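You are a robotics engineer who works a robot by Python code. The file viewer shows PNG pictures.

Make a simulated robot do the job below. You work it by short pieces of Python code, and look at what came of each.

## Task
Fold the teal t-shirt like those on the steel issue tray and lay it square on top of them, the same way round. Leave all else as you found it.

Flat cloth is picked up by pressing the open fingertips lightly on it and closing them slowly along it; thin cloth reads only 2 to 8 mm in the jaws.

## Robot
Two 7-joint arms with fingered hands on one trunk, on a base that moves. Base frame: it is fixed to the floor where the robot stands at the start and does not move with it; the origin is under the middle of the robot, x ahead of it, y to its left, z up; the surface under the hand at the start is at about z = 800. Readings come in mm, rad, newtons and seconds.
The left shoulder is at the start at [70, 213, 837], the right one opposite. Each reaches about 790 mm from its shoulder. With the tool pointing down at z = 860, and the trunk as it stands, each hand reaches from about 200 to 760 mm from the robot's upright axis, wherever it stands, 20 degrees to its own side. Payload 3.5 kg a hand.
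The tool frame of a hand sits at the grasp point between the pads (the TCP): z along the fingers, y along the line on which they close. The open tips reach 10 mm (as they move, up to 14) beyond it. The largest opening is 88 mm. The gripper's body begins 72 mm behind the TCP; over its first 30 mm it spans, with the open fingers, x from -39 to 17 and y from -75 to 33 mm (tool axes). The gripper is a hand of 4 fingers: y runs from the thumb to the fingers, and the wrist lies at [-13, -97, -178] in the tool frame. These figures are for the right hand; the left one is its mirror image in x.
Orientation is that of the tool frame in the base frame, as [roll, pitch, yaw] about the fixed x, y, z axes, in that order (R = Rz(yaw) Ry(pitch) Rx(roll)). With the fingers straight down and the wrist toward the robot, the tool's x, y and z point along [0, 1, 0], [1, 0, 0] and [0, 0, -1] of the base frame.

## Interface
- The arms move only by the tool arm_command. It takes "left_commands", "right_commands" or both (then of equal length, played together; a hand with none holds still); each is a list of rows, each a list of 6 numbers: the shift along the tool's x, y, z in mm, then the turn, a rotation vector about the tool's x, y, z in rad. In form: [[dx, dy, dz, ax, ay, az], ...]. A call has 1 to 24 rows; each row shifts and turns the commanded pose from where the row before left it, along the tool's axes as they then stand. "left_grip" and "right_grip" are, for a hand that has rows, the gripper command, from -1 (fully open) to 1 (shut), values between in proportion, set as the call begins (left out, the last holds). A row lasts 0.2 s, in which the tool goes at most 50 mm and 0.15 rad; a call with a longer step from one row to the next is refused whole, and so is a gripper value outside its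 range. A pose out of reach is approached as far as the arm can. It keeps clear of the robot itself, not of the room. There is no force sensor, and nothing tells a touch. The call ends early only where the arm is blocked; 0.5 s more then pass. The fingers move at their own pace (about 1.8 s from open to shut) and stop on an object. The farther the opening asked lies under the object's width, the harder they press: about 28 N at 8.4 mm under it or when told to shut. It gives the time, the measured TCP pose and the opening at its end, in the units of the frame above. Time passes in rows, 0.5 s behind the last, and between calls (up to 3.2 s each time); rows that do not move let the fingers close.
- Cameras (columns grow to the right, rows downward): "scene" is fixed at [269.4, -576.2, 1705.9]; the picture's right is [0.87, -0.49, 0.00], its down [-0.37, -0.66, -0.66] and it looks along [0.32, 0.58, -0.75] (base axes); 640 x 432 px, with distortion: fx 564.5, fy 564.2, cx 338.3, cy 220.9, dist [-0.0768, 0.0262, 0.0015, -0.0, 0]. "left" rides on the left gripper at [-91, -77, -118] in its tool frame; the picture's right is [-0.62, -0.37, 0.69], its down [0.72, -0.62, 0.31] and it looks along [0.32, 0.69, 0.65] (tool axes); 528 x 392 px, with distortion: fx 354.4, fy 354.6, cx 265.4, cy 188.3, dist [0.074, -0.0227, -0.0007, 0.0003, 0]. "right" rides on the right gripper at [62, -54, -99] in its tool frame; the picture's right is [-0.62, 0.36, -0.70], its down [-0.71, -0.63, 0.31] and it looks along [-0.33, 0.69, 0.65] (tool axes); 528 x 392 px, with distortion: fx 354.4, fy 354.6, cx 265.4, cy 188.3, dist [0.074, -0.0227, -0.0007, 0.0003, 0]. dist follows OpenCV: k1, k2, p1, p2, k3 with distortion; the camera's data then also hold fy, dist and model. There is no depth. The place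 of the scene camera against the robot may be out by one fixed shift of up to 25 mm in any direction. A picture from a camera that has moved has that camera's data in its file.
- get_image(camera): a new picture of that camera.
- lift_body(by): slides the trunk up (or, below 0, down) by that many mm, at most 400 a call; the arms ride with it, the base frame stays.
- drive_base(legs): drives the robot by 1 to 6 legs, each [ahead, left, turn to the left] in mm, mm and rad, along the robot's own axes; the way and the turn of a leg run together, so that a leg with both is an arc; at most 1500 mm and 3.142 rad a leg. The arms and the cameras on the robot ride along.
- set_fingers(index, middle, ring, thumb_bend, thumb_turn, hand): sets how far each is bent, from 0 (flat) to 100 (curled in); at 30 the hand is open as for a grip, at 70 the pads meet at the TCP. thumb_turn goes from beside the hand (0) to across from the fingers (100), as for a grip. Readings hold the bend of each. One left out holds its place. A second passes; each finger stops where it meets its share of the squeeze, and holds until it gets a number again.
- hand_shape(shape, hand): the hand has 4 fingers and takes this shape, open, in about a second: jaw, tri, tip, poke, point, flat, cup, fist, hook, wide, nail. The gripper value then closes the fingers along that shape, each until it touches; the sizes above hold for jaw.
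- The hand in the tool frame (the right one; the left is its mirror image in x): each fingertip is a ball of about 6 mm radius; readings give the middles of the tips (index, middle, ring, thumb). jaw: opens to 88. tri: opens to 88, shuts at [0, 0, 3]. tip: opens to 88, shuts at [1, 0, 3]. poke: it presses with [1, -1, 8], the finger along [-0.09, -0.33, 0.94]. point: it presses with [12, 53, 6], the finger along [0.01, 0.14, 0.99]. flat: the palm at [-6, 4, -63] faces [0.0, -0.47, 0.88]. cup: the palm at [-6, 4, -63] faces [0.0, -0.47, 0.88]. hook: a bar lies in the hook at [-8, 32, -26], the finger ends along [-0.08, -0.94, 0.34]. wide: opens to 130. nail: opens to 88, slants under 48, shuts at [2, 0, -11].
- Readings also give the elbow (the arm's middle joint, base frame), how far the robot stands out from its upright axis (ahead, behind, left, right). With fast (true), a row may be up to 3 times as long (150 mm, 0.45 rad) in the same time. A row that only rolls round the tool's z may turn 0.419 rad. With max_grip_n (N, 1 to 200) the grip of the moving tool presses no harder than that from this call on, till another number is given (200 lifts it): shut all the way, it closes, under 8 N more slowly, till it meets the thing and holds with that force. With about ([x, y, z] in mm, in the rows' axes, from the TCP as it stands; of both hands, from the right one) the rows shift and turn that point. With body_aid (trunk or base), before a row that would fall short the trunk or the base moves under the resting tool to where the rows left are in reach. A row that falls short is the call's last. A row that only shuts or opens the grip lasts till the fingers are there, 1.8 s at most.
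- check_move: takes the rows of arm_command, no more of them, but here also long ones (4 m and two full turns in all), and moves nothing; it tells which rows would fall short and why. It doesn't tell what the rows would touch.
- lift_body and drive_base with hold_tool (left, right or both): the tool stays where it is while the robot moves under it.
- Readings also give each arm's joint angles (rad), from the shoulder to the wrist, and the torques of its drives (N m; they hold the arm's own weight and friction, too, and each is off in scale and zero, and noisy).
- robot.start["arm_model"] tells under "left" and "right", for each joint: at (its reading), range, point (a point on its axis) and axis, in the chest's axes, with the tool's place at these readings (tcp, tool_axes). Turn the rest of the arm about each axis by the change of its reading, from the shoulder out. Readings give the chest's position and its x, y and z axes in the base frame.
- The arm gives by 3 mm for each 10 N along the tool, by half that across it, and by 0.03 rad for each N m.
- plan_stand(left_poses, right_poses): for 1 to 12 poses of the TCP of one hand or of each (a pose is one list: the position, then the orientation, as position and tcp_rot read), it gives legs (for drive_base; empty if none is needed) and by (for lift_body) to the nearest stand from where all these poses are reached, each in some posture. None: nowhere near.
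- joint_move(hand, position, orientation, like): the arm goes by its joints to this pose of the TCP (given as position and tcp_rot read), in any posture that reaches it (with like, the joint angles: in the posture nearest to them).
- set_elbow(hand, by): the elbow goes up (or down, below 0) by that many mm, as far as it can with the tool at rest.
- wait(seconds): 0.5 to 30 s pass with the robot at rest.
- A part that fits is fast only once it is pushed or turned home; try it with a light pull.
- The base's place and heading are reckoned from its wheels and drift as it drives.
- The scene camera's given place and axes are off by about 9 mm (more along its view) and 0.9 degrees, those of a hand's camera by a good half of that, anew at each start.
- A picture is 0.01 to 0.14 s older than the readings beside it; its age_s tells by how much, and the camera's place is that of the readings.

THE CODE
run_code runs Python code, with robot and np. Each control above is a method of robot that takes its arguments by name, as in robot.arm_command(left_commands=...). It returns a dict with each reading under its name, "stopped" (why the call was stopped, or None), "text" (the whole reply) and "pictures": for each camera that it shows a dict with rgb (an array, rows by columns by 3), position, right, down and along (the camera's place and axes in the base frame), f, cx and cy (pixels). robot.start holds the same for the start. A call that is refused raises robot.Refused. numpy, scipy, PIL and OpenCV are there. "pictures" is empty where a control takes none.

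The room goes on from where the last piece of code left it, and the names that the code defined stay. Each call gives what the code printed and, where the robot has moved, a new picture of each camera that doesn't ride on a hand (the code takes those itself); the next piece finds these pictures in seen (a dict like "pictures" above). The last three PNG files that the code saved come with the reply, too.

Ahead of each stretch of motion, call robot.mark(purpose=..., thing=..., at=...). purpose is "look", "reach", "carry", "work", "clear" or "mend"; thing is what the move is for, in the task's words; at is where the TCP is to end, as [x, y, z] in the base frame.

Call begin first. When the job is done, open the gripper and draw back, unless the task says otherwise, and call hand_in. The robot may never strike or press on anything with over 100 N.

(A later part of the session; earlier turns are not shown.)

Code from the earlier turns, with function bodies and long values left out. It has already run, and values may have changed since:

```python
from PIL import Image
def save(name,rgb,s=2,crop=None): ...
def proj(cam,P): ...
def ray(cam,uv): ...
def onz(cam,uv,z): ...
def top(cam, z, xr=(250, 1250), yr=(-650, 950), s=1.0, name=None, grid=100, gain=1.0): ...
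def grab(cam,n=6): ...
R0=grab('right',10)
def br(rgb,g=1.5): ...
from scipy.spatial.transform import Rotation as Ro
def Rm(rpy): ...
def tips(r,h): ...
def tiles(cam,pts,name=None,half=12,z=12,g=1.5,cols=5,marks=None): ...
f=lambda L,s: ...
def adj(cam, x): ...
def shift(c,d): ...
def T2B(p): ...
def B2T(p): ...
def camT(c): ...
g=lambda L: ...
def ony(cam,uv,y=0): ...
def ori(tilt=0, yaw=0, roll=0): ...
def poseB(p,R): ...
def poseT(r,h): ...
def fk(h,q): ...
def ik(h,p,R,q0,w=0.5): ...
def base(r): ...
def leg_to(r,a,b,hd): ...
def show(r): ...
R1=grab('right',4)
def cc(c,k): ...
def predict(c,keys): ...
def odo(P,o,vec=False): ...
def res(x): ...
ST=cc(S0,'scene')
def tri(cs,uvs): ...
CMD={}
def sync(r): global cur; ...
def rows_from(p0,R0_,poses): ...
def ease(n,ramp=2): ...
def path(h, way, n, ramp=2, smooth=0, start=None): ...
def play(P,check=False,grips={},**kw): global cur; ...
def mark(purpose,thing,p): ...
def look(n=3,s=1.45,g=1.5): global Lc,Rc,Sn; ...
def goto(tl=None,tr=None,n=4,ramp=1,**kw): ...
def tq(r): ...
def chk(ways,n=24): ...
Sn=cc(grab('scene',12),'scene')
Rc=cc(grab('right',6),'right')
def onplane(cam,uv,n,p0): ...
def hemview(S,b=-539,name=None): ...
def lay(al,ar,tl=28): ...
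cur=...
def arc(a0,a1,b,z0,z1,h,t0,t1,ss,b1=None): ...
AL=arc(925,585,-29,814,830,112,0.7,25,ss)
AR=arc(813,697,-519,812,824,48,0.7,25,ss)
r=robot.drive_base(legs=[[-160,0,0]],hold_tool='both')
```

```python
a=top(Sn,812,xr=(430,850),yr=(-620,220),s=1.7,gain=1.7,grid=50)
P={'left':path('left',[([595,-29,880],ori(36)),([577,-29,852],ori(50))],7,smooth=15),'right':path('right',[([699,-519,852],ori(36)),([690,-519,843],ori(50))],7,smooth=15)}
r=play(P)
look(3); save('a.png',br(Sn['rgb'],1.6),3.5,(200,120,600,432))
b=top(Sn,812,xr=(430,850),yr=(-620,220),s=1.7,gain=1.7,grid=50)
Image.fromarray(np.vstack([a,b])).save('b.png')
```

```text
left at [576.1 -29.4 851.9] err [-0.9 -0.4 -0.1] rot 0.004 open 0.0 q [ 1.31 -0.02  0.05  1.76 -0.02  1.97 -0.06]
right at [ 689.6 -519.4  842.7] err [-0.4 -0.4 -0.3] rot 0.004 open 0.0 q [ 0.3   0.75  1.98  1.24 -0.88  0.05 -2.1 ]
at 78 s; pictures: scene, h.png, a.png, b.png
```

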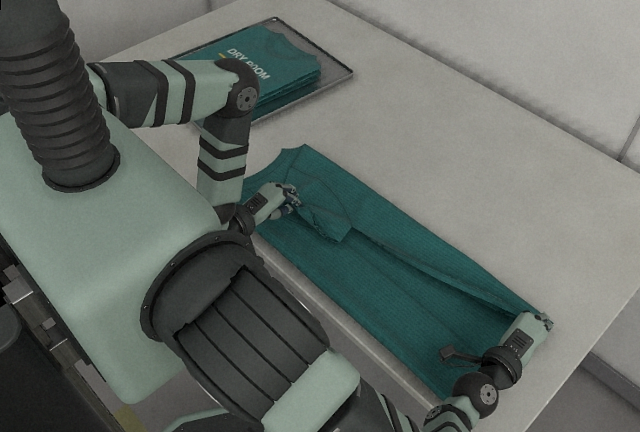

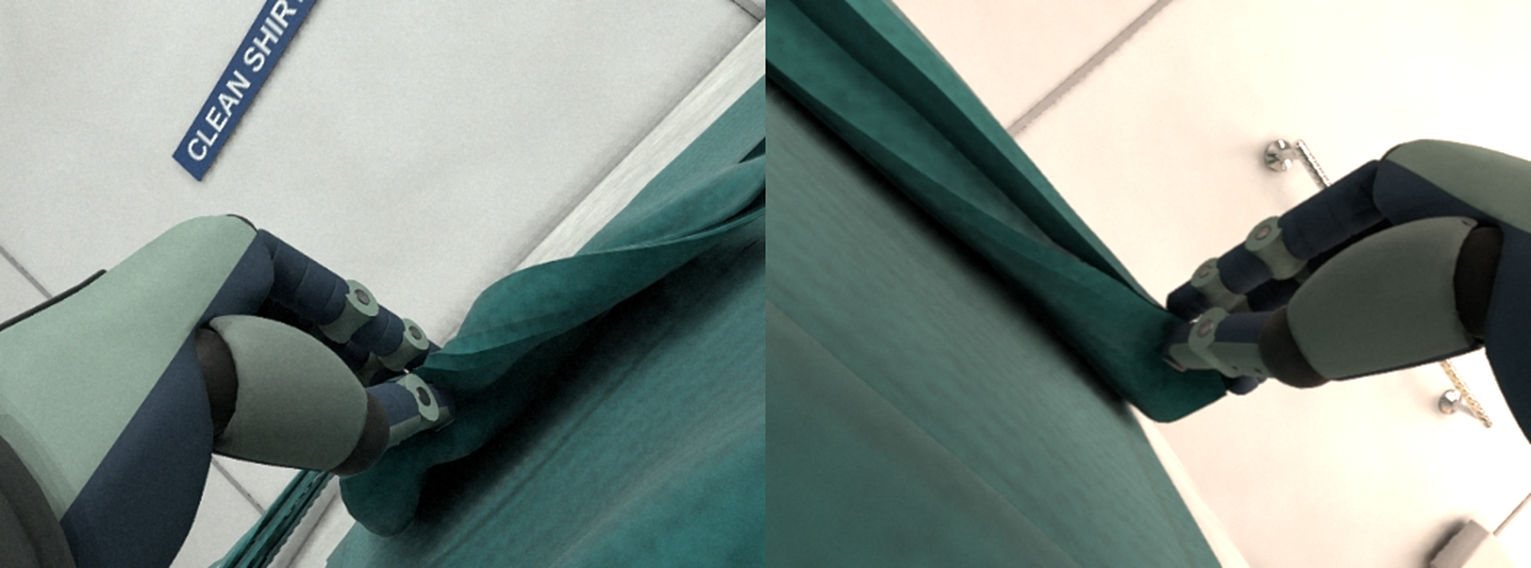

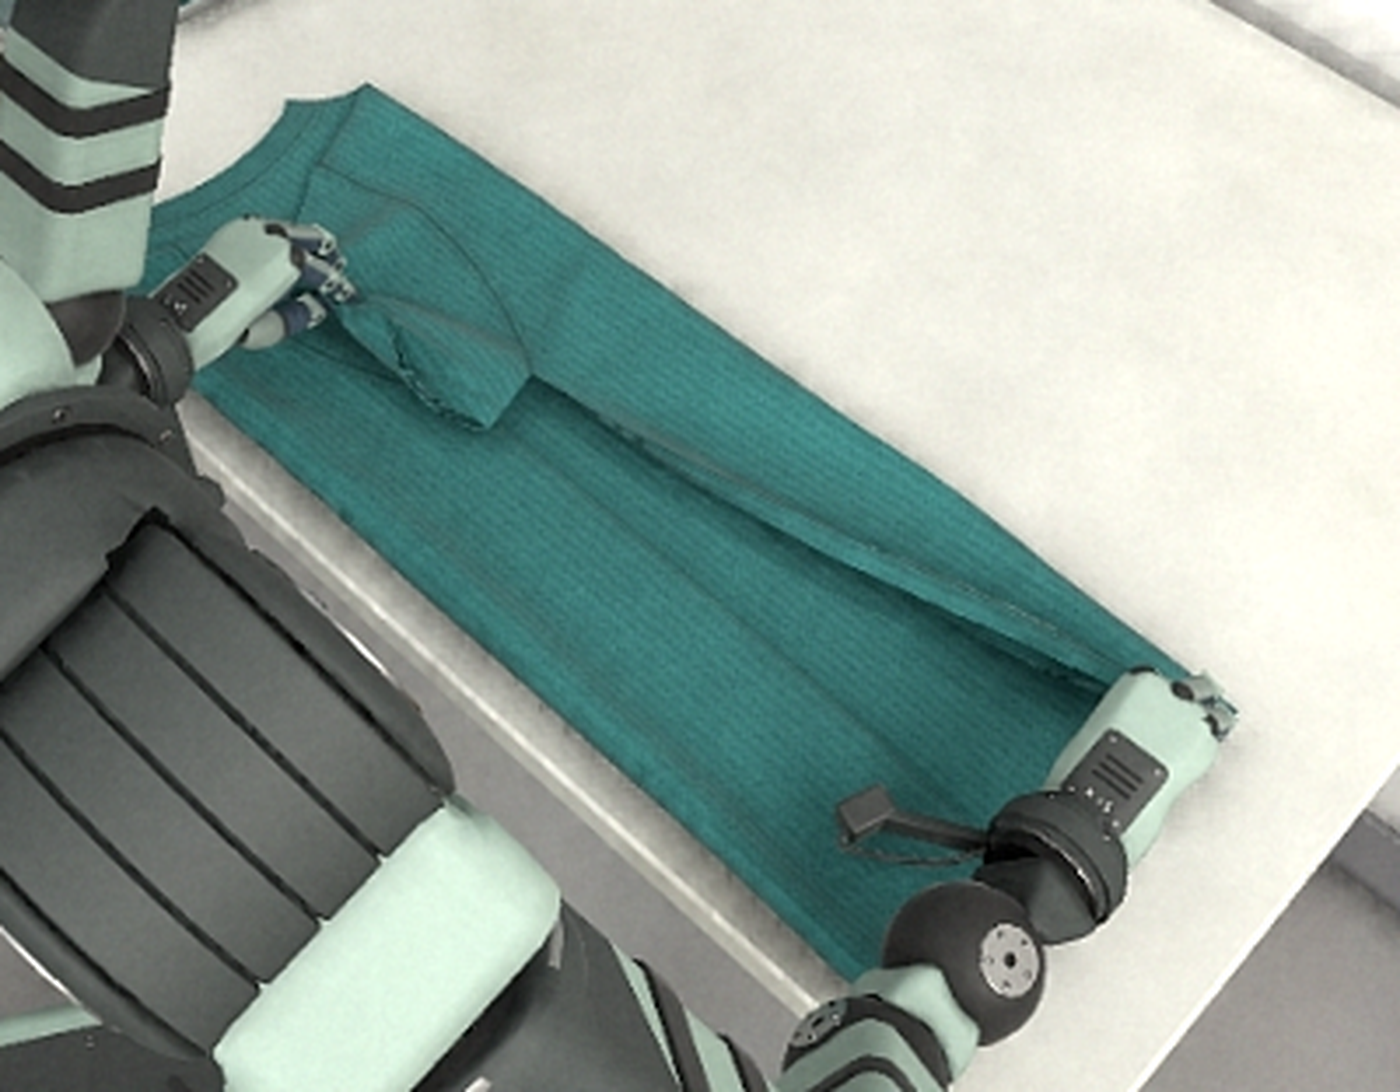

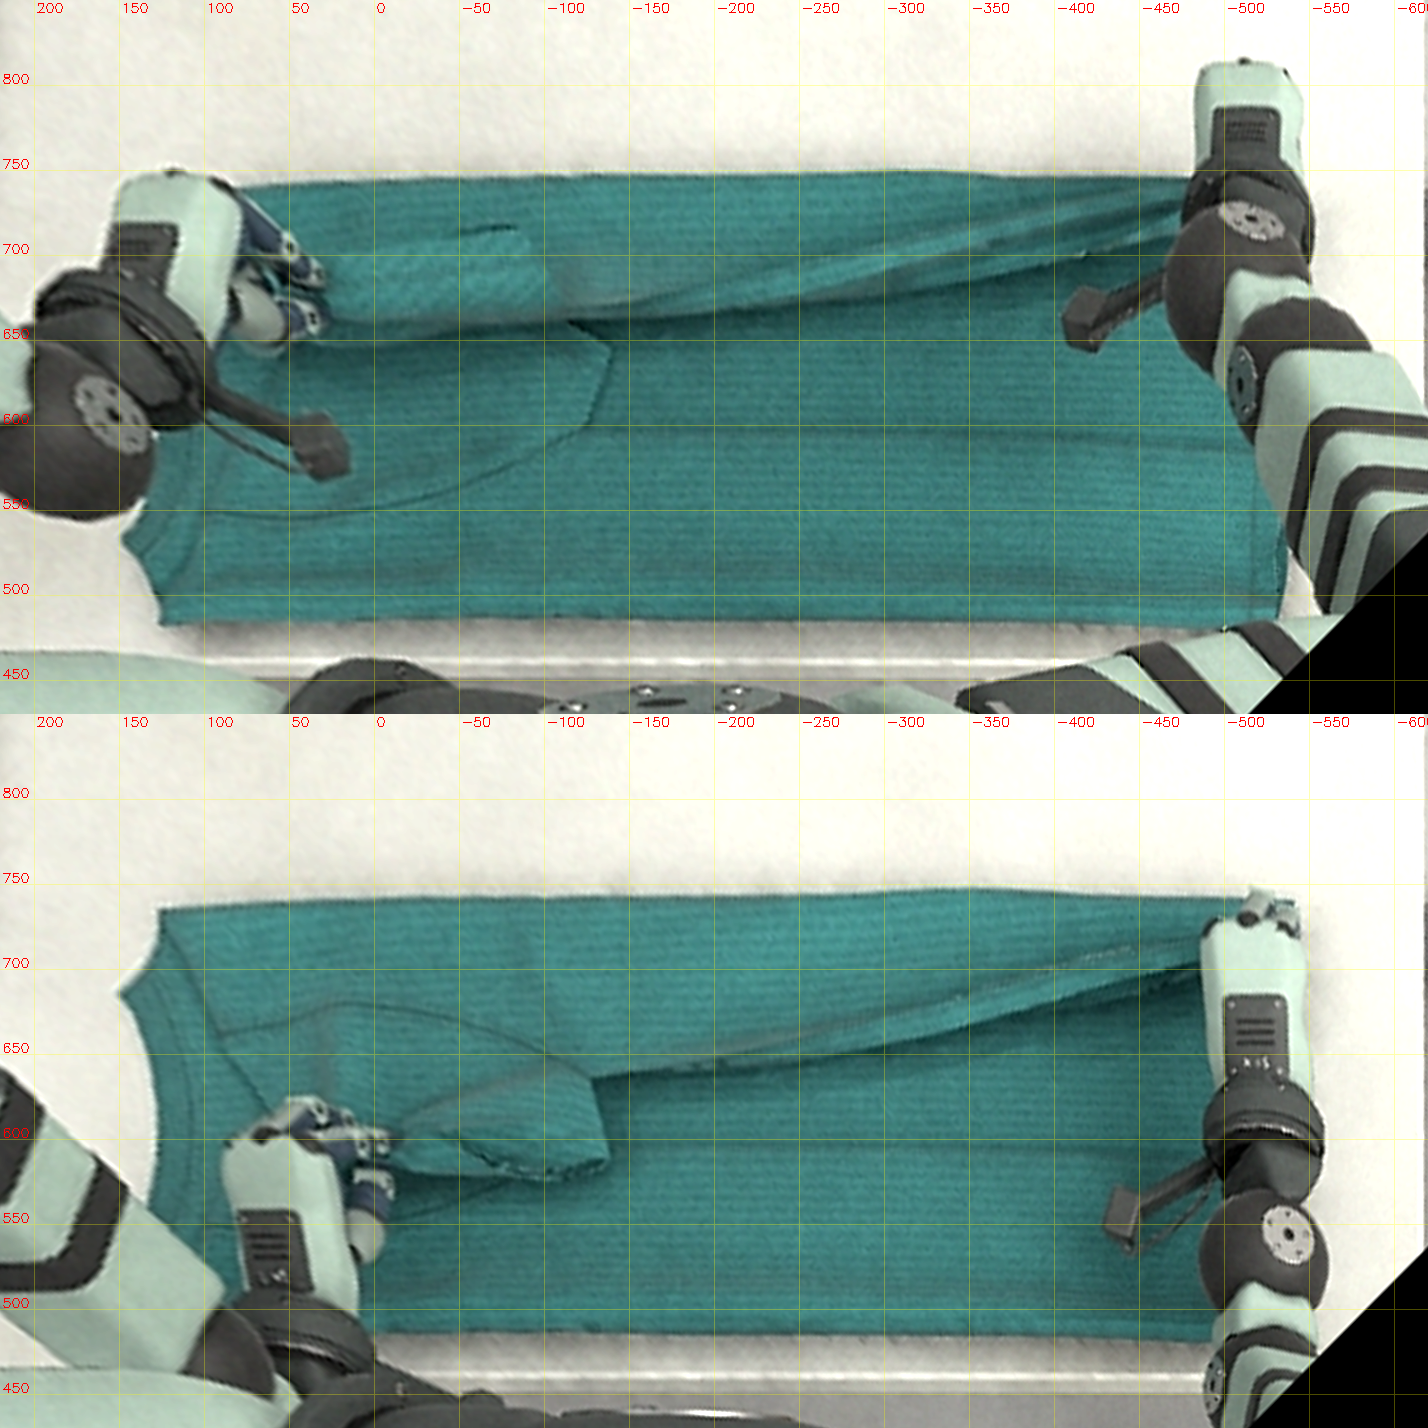

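```python
r=goto(([594,-29,848],ori(47)),([690,-519,841],ori(50)),n=3)
mark('clear','teal t-shirt',[545,-29,900])
r=goto([590,-29,850],[684,-519,843],n=2,grips={'left':0.35,'right':0.35})
P={'left':path('left',[([560,-29,858],ori(44)),([548,-29,905],ori(32))],6,smooth=15),'right':path('right',[([648,-519,850],ori(48)),([632,-519,895],ori(36))],6,smooth=15)}
c=play(P,check=True)
if 'every row is in reach' in c['text']: r=play(P)
look(3); save('a.png',br(Sn['rgb'],1.6),3.5,(200,120,600,432))
top(Sn,812,xr=(430,850),yr=(-620,220),s=1.7,gain=1.7,grid=50,name='b.png');
```

```text
left at [593.7 -29.1 848. ] err [-0.3 -0.1 -0. ] rot 0.003 open 0.0 q [ 1.35 -0.01  0.06  1.75 -0.02  1.87 -0.07]
right at [ 690.3 -519.1  840.8] err [ 0.3 -0.1 -0.2] rot 0.004 open 0.0 q [ 0.3   0.74  1.98  1.22 -0.88  0.04 -2.1 ]
left at [589.8 -28.9 850.2] err [-0.2  0.1  0.2] rot 0.003 open 27.2 q [ 1.36 -0.01  0.05  1.76 -0.02  1.88 -0.07]
right at [ 684.2 -519.3  842.2] err [ 0.2 -0.3 -0.8] rot 0.003 open 26.8 q [ 0.29  0.76  1.97  1.25 -0.9   0.05 -2.1 ]
max step 19.5 0.08 every row is in reach
left fingertips at the last pose, as now bent (base frame): [[555.0, 122.0, 914.0], [552.0, 136.0, 914.0], [545.0, 149.0, 916.0], [518.0, 117.0, 892.0]]
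right fingertips at the last pose, as now bent (base frame): [[766.0, -317.0, 905.0], [769.0, -330.0, 905.0], [771.0, -345.0, 907.0], [733.0, -331.0, 880.0]]
left at [548.3 -29.1 905.1] err [ 0.3 -0.1  0.1] rot 0.003 open 29.2 q [ 1.66  0.04  0.1   2.2  -0.03  1.75 -0.13]
right at [ 632.  -519.1  894.7] err [ 0.  -0.1 -0.3] rot 0.005 open 29.5 q [ 0.25  1.11  1.98  1.83 -0.72  0.44 -2.14]
at 82 s; pictures: scene, h.png, a.png, b.png
```

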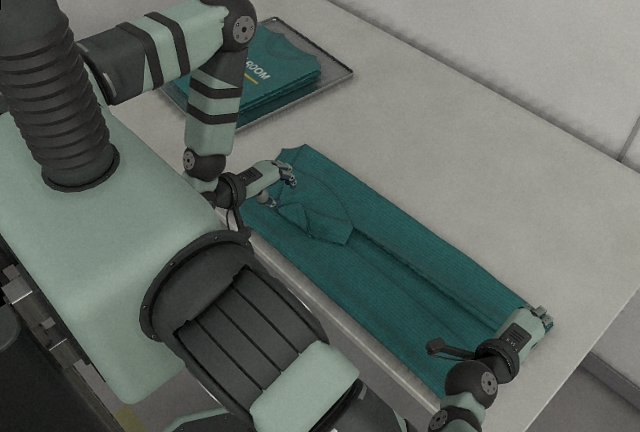

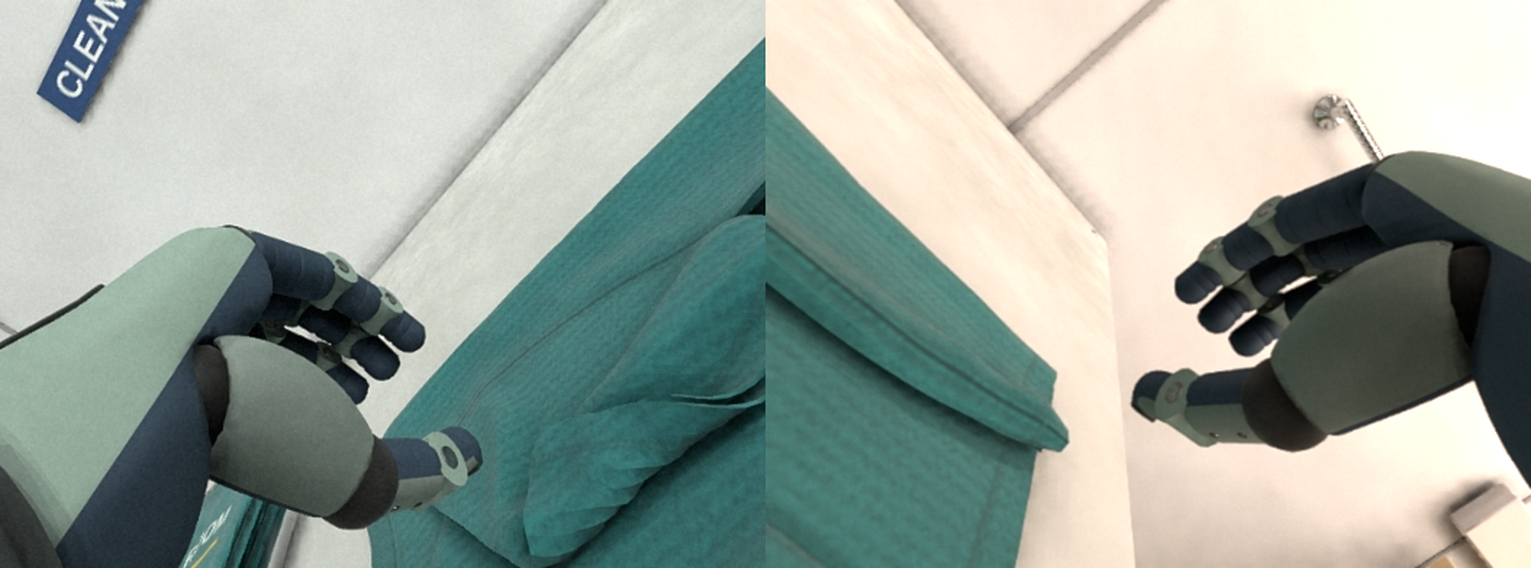

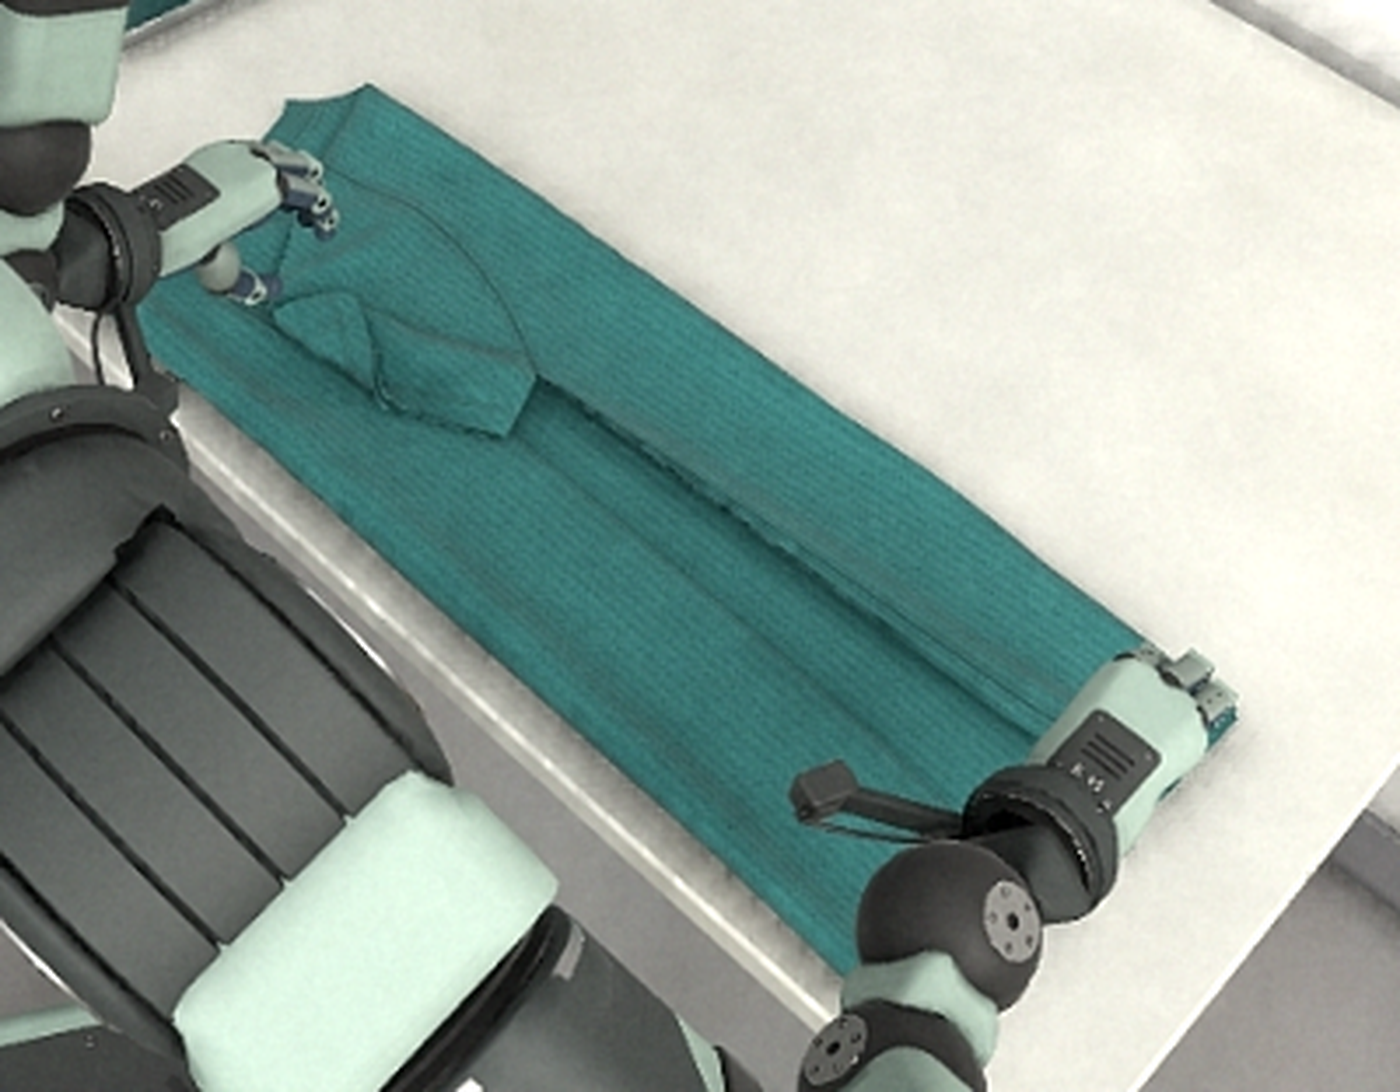

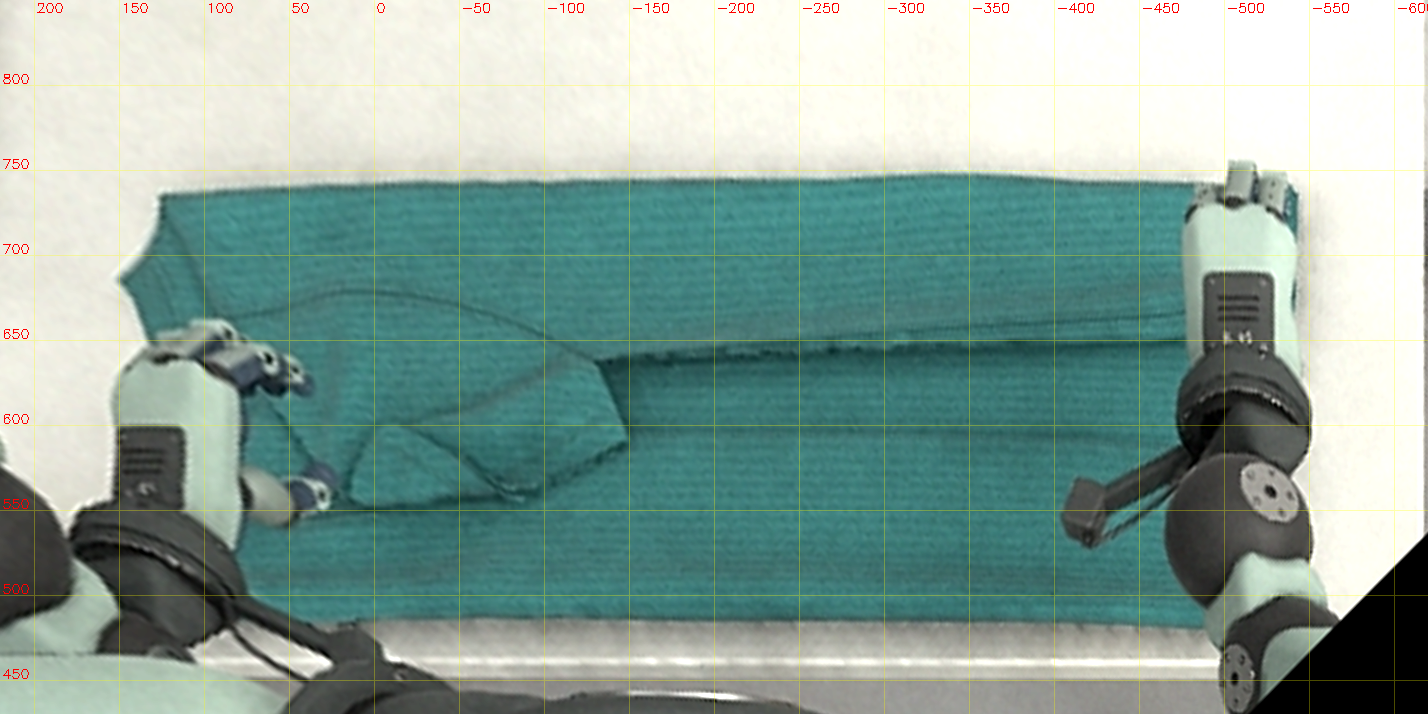

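```python
s35=lambda x,y:(200+(x+.5)/3.5-.5,120+(y+.5)/3.5-.5)
print('tip',tri([Lc,Sn],[(583/1.45,413/1.45),s35(355,293)]))
print('crease end',tri([Lc,Sn],[(528/1.45,550/1.45),s35(274,314)]))
print('far shoulder corner?',onz(Sn,[s35(368,85),s35(288,100)],808))
print('far hem corner',tri([Rc,Sn],[((1057-765.6)/1.45,375/1.45),s35(1238,712)]))
print('seam end',onz(Rc,[((1068-765.6)/1.45,437/1.45),((1040-765.6)/1.45,450/1.45)],820))
save('a.png',br(Lc['rgb'],1.9),4,(200,80,528,392)); save('b.png',br(Rc['rgb'],1.9),4,(0,100,330,392))
```

```text
tip (array([580.173, -40.28 , 842.852]), [array([-16.7,  -1.1]), array([1.3, 4. ])])
crease end (array([542.969,  -7.417, 838.731]), [array([-0.2,  0. ]), array([0., 0.])])
far shoulder corner? [[737.01  127.54  808.   ]
 [688.582 153.107 808.   ]]
far hem corner (array([ 740.647, -542.53 ,  809.628]), [array([-0.3, -1.8]), array([0.2, 0.8])])
seam end [[ 677.234 -544.727  820.   ]
 [ 655.662 -530.662  820.   ]]
at 82 s; pictures: a.png, b.png
```

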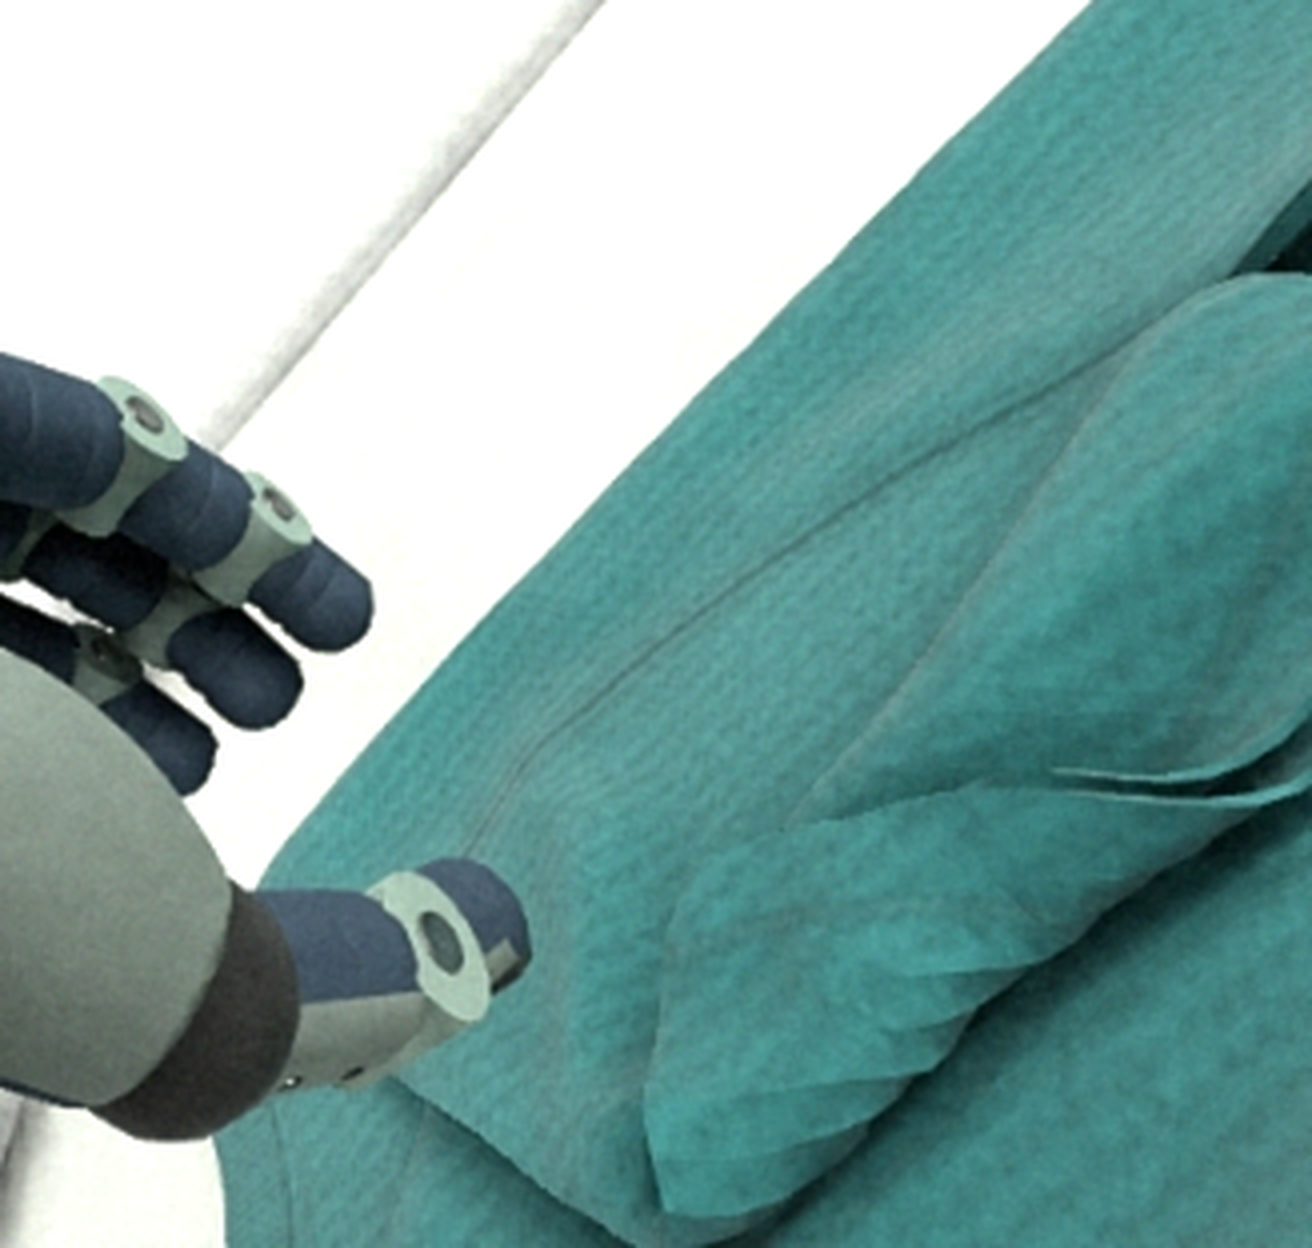

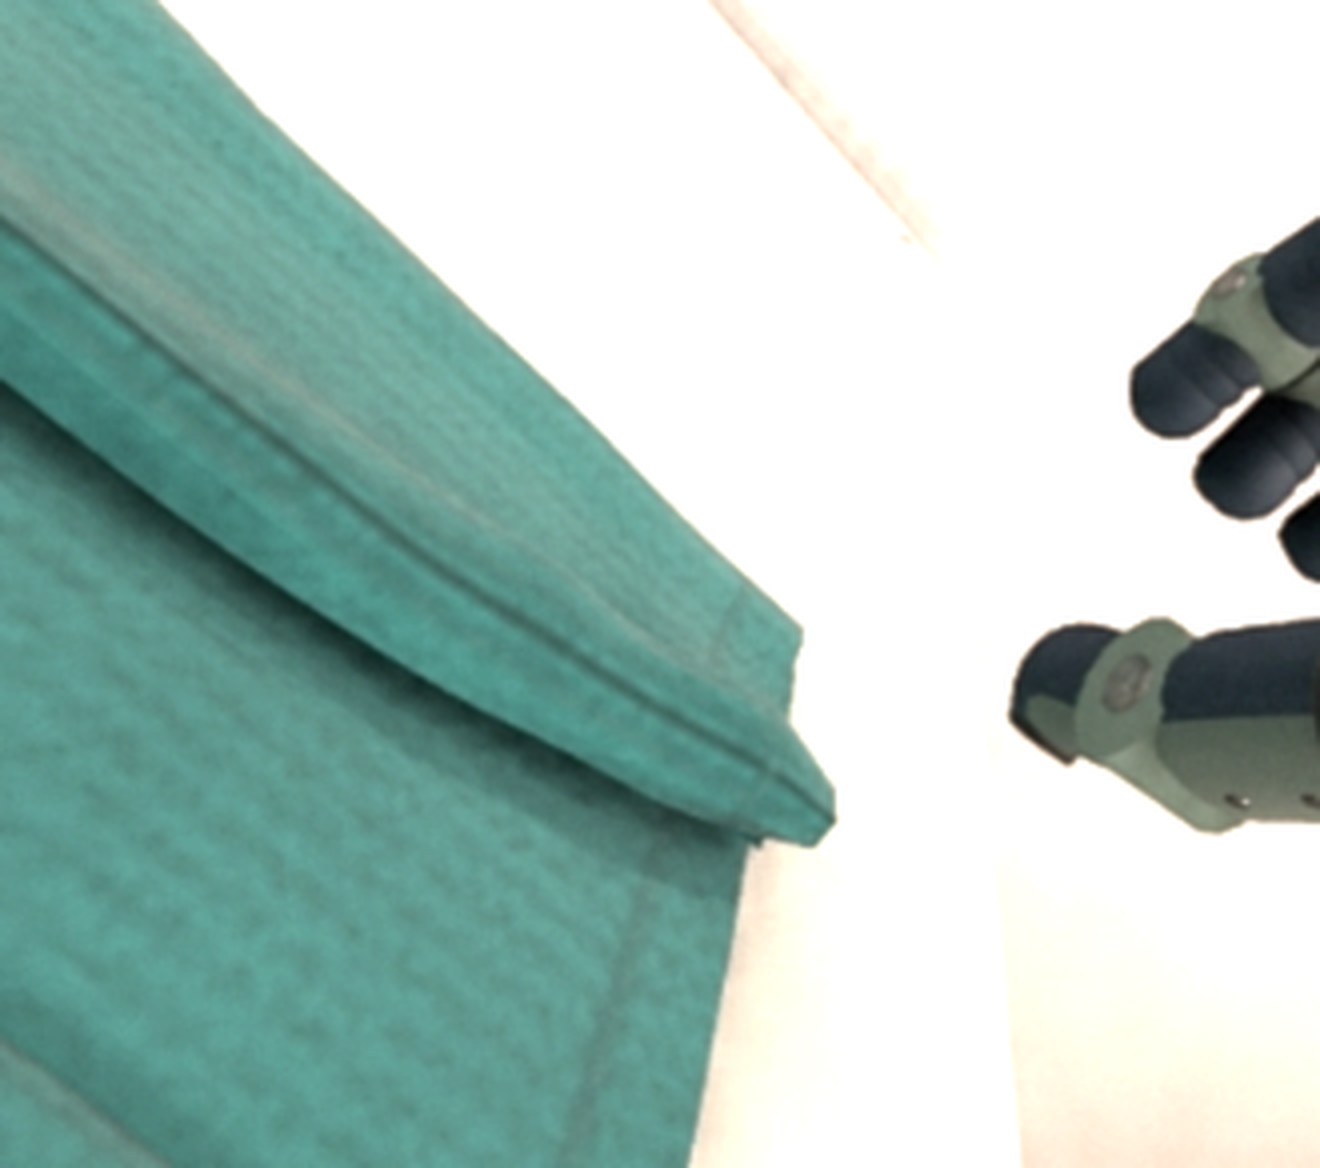

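```python
mark('work','teal t-shirt sleeve',[472,-37,850])
O=ori(-25)
P1={'left':path('left',[([572,-37,895],ori(-15)),([572,-37,851],O)],11,smooth=15)}
P2={'left':path('left',[([472,-37,850],O)],7,start=P1['left'][-1])}
c=play({'left':P1['left']+P2['left']},check=True)
if 'every row is in reach' in c['text']:
    r=play(P1,grips={'left':-0.9})
    print(B2T(tips(r,'left')))
    look(2); save('a.png',br(Sn['rgb'],1.6),6,(200,120,400,280))
```

```text
max step 20.9 0.111 every row is in reach
left fingertips at the last pose, as now bent (base frame): [[483.0, 93.0, 837.0], [478.0, 107.0, 839.0], [476.0, 120.0, 841.0], [446.0, 88.0, 857.0]]
left at [571.5 -37.3 850.9] err [-0.5 -0.3 -0.1] rot 0.004 open 79.7 q [ 1.66  0.48  0.8   1.72  0.76  0.22 -0.38]
[[612.245 -41.882 828.138]
 [613.734 -27.978 828.12 ]
 [614.961 -14.478 829.437]
 [525.782 -37.077 870.152]]
at 85 s; pictures: scene, h.png, a.png
```

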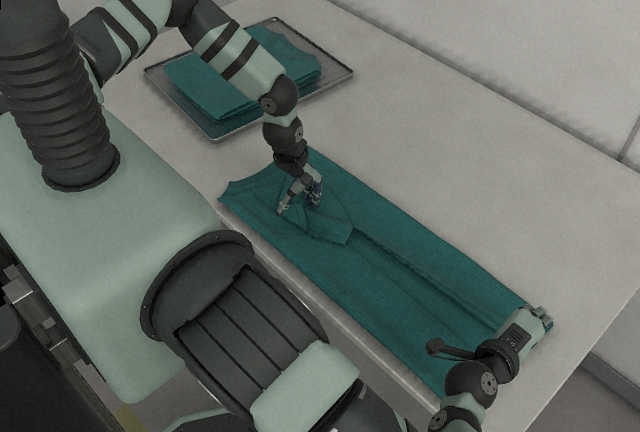

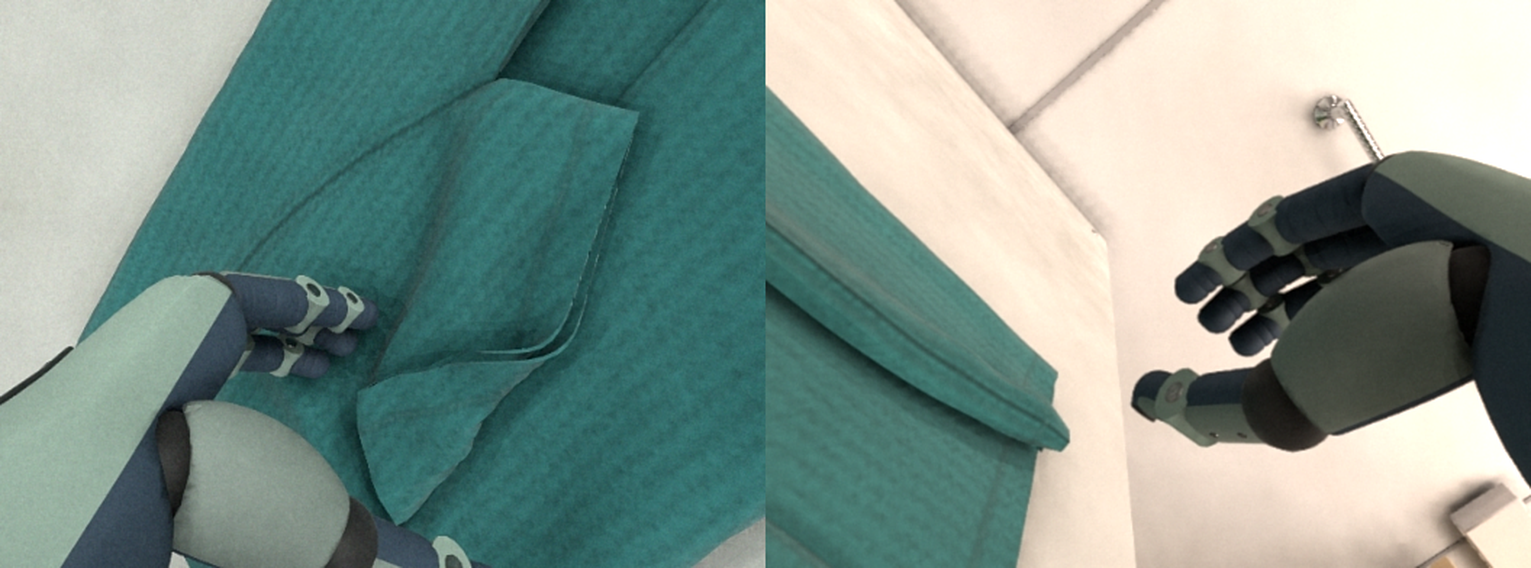

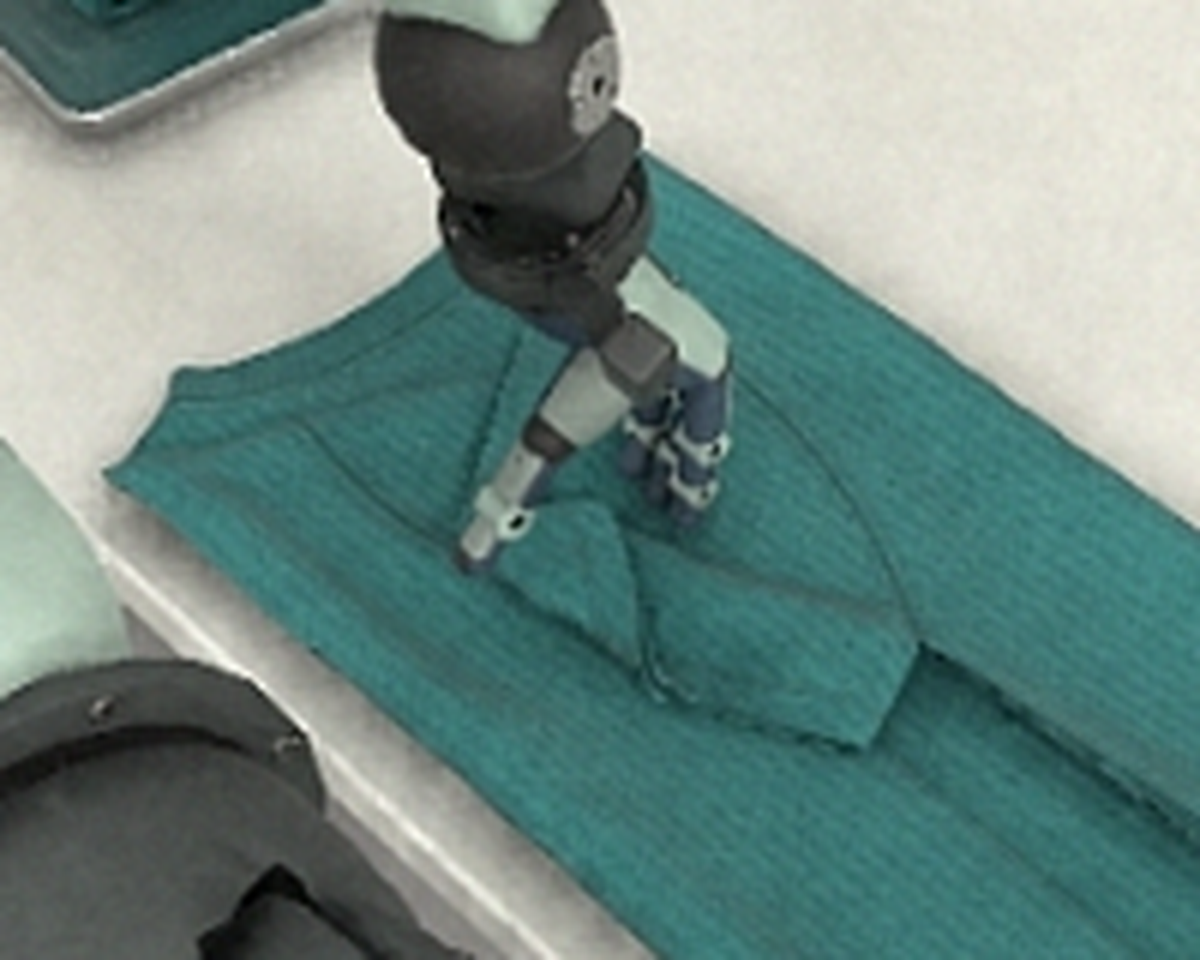

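```python
print('tip',tri([Lc,Sn],[(358/1.45,393/1.45),(200+608/6,120+500/6)]))
r=goto([522,-39,850],None,n=4)
look(2); h1=Lc['rgb'].copy(); s1=Sn['rgb'].copy()
r=goto([474,-39,850],None,n=4)
look(2); save('h.png',br(np.hstack([h1,Lc['rgb']]),1.6),1.45)
save('a.png',br(np.hstack([s1[120:280,200:400],Sn['rgb'][120:280,200:400]]),1.6),4)
```

```text
tip (array([593.282, -21.604, 830.313]), [array([ 0.3, -0.4]), array([-0.1, -0.1])])
left at [522.2 -38.3 850.5] err [0.2 0.7 0.5] rot 0.006 open 79.9 q [ 1.66  0.53  0.79  1.92  0.78  0.36 -0.29]
left at [473.3 -38.8 850.7] err [-0.7  0.2  0.7] rot 0.005 open 79.9 q [ 1.65  0.55  0.76  2.09  0.8   0.5  -0.19]
at 87 s; pictures: scene, h.png, a.png
```

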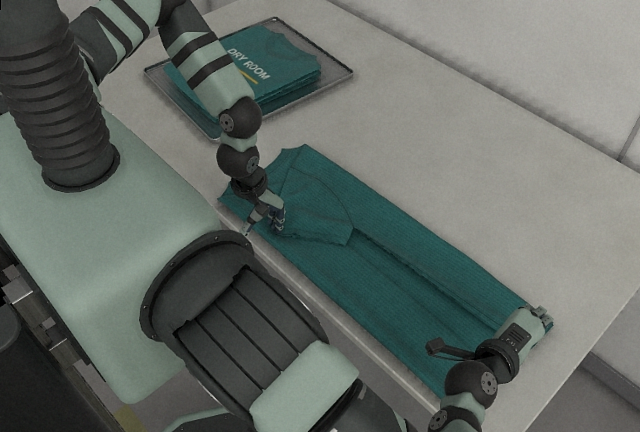

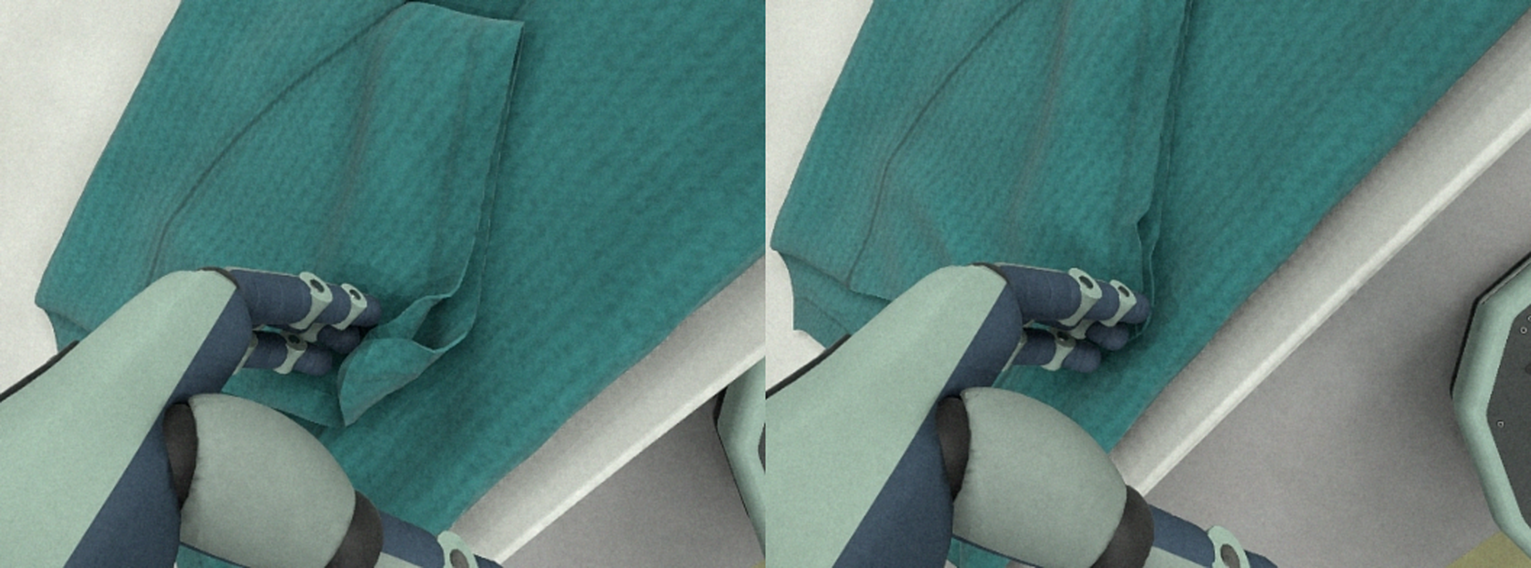

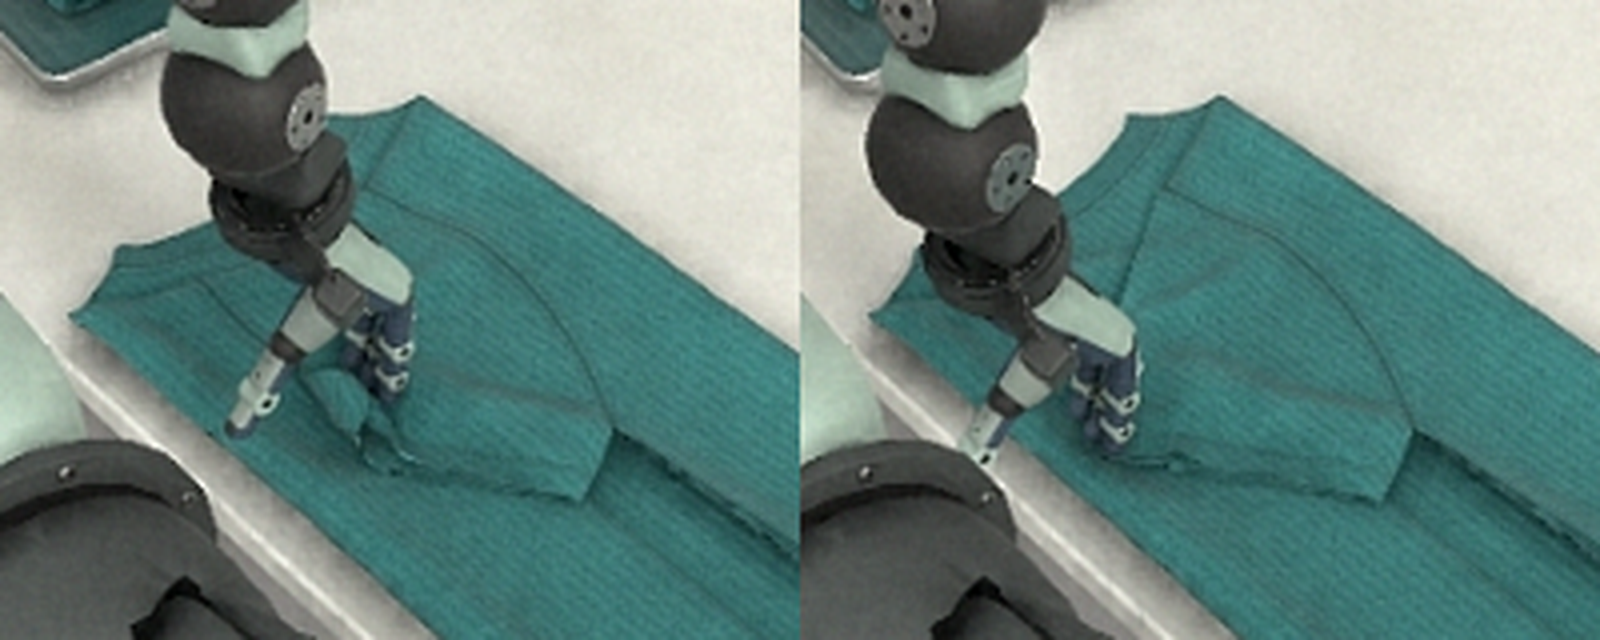

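```python
def virt(poses,stand,chest):
    # poses wanted from a future stand -> same poses relative to the robot as it stands now
    B=base(cur); Rz=Ro.from_euler('z',B[2]-stand[2]).as_matrix(); dz=cur['chest position'][2]-chest
    return [(Rz@(np.array(p,float)-[stand[0],stand[1],0])+[B[0],B[1],dz],Rz@R) for p,R in poses]
def rx(d,R): return Ro.from_euler('x',d,degrees=True).as_matrix()@R
OL=ori(0.7,-82); OR=ori(0.7,82)
print(rx(-35,OL)[:,2],rx(-35,OR)[:,2])
def chk2(W,n=24):
    P={h:path(h,W[h],n,ramp=0) for h in W}
    args={h+'_commands':rows_from(*CMD[h],P[h]) for h in P}
    c=robot.check_move(**args); return '\n'.join(l for l in c['text'].split('\n') if 'fingertips' not in l)
for a0,b0,ch in ((200,-400,1110),(180,-400,1080),(200,-400,1160)):
    s1=(a0,b0,0); s2=(a0,b0+380,0)
    W={'left':[([500,-45,930],ori(-20))]+virt([([708,-515,900],OL),([708,-515,814],OL),([708,-385,1060],rx(-15,OL))],s1,ch)+virt([([708,95,850],rx(-35,OL))],s2,ch),
       'right':virt([([515,-515,900],OR),([515,-515,812],OR),([515,-385,1060],rx(-15,OR))],s1,ch)+virt([([515,95,850],rx(-35,OR))],s2,ch)}
    W['right']=[([620,-510,920],ori(25,10))]+W['right']
    # equal timing: check leg by leg
    P={h:[] for h in W}
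    for h in W:
        st_=CMD[h]
        for w,n in zip(W[h],(2,7,3,6,6)):
            P[h]+=path(h,[w],n,ramp=0,start=st_); st_=P[h][-1]
    print(a0,b0,ch); c=robot.check_move(**{h+'_commands':rows_from(*CMD[h],P[h]) for h in P}); print('\n'.join(l for l in c['text'].split('\n') if 'fingertips' not in l))
```

```text
[ 0.002 -0.583 -0.812] [ 0.002 -0.564 -0.826]
200 -400 1110
every row is in reach
180 -400 1080
every row is in reach
200 -400 1160
every row is in reach
at 87 s; pictures: scene
```

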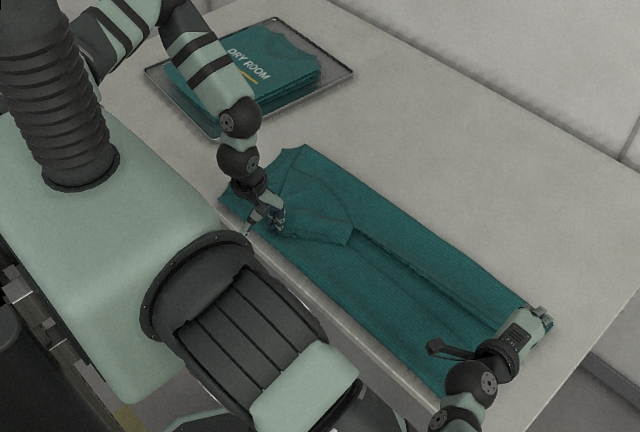

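```python
print('bench corner',tri([cc(R0,'right'),cc(R1,'right')],[(733/2,547/2),((1207-739.2)/1.4,391/1.4)]))
print('bin',onz(cc(R1,'right'),[((1128-739.2)/1.4,383/1.4)],300))
for z in (750,800): print('side table',onz(ST,f([(122,213),(0,90),(0,272)],2.2),z).round(0).tolist())
print('feet',onz(ST,f([(395,630),(310,712)],2.5),0).round(0).tolist())
for z in (100,150,200,250,300):
    p=onz(ST,f([(505,828),(605,806),(697,825),(772,880),(792,925)],2.2),z)[:,:2]-[293.8,-208]; print(z,p.round(0).tolist(),np.linalg.norm(p,axis=1).round(0))
```

```text
bench corner (array([ 1121.709, -1592.439,   220.414]), [array([0. , 0.1]), array([-0. , -0.1])])
bin [[  943.256 -1145.692   300.   ]]
side table [[413.0, 797.0, 750.0], [415.0, 1192.0, 750.0], [254.0, 795.0, 750.0]]
side table [[396.0, 723.0, 800.0], [398.0, 1096.0, 800.0], [245.0, 720.0, 800.0]]
feet [[515.0, 746.0, 0.0], [343.0, 704.0, 0.0]]
100 [[93.0, 321.0], [214.0, 251.0], [287.0, 142.0], [306.0, 15.0], [281.0, -47.0]] [334. 330. 320. 306. 285.]
150 [[84.0, 298.0], [201.0, 230.0], [272.0, 125.0], [290.0, 1.0], [266.0, -59.0]] [310. 306. 299. 290. 272.]
200 [[75.0, 275.0], [188.0, 210.0], [257.0, 107.0], [274.0, -12.0], [251.0, -70.0]] [285. 282. 278. 274. 260.]
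250 [[66.0, 252.0], [175.0, 189.0], [241.0, 90.0], [258.0, -26.0], [236.0, -82.0]] [260. 257. 257. 259. 249.]
300 [[56.0, 229.0], [162.0, 168.0], [226.0, 72.0], [242.0, -39.0], [220.0, -93.0]] [236. 233. 237. 245. 239.]
at 87 s; pictures: none, as the robot has not moved
```

```python
mark('reach','teal t-shirt hem',[708,-515,814])
s1=(190,-400,0); ch=1095
P={'left':path('left',[([500,-45,935],ori(-18,-10))]+virt([([708,-505,905],OL)],s1,ch),16,smooth=40),
   'right':path('right',[([610,-505,935],ori(24,12))]+virt([([515,-520,905],OR)],s1,ch),16,smooth=40)}
c=play(P,check=True)
if 'every row is in reach' in c['text']:
    r=play(P,grips={'left':-0.08,'right':-0.08}); show(r)
    look(3); save('a.png',br(Sn['rgb'],1.5),2.2)
    top(Sn,812,xr=(430,850),yr=(-620,220),s=1.7,gain=1.7,grid=50,name='b.png')
```

```text
max step 34.6 0.113 every row is in reach
left fingertips at the last pose, as now bent (base frame): [[720.0, -167.0, 1081.0], [733.0, -162.0, 1081.0], [746.0, -157.0, 1083.0], [685.0, -78.0, 1080.0]]
right fingertips at the last pose, as now bent (base frame): [[516.0, -171.0, 1079.0], [530.0, -169.0, 1079.0], [543.0, -166.0, 1082.0], [526.0, -211.0, 1079.0]]
left at [ 645.9 -309.7 1083. ] err [0.4 0.8 0.8] rot 0.003 open 47.3 q [ 1.94  0.09  1.09  1.35  0.48 -0.45 -1.42]
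right at [ 452.6 -325.6 1081.4] err [ 0.1  0.9 -0.8] rot 0.005 open 46.3 q [ 1.35  1.09  2.07  2.47  1.17 -0.19 -1.55]
t 91.6 stopped None base [ 126.901 -208.219    0.005] chest z 1273.0
left [ 645.9 -309.7 1083. ] z [ 0.005 -0.012 -1.   ] y [ 0.144 -0.99   0.013] open 47.3 q [ 1.94  0.09  1.09  1.35  0.48 -0.45 -1.42] elb [ 481.    9. 1367.]
right [ 452.6 -325.6 1081.4] z [ 0.005  0.015 -1.   ] y [0.136 0.991 0.016] open 46.3 q [ 1.35  1.09  2.07  2.47  1.17 -0.19 -1.55] elb [ 359. -669. 1252.]
at 92 s; pictures: scene, h.png, a.png, b.png
```

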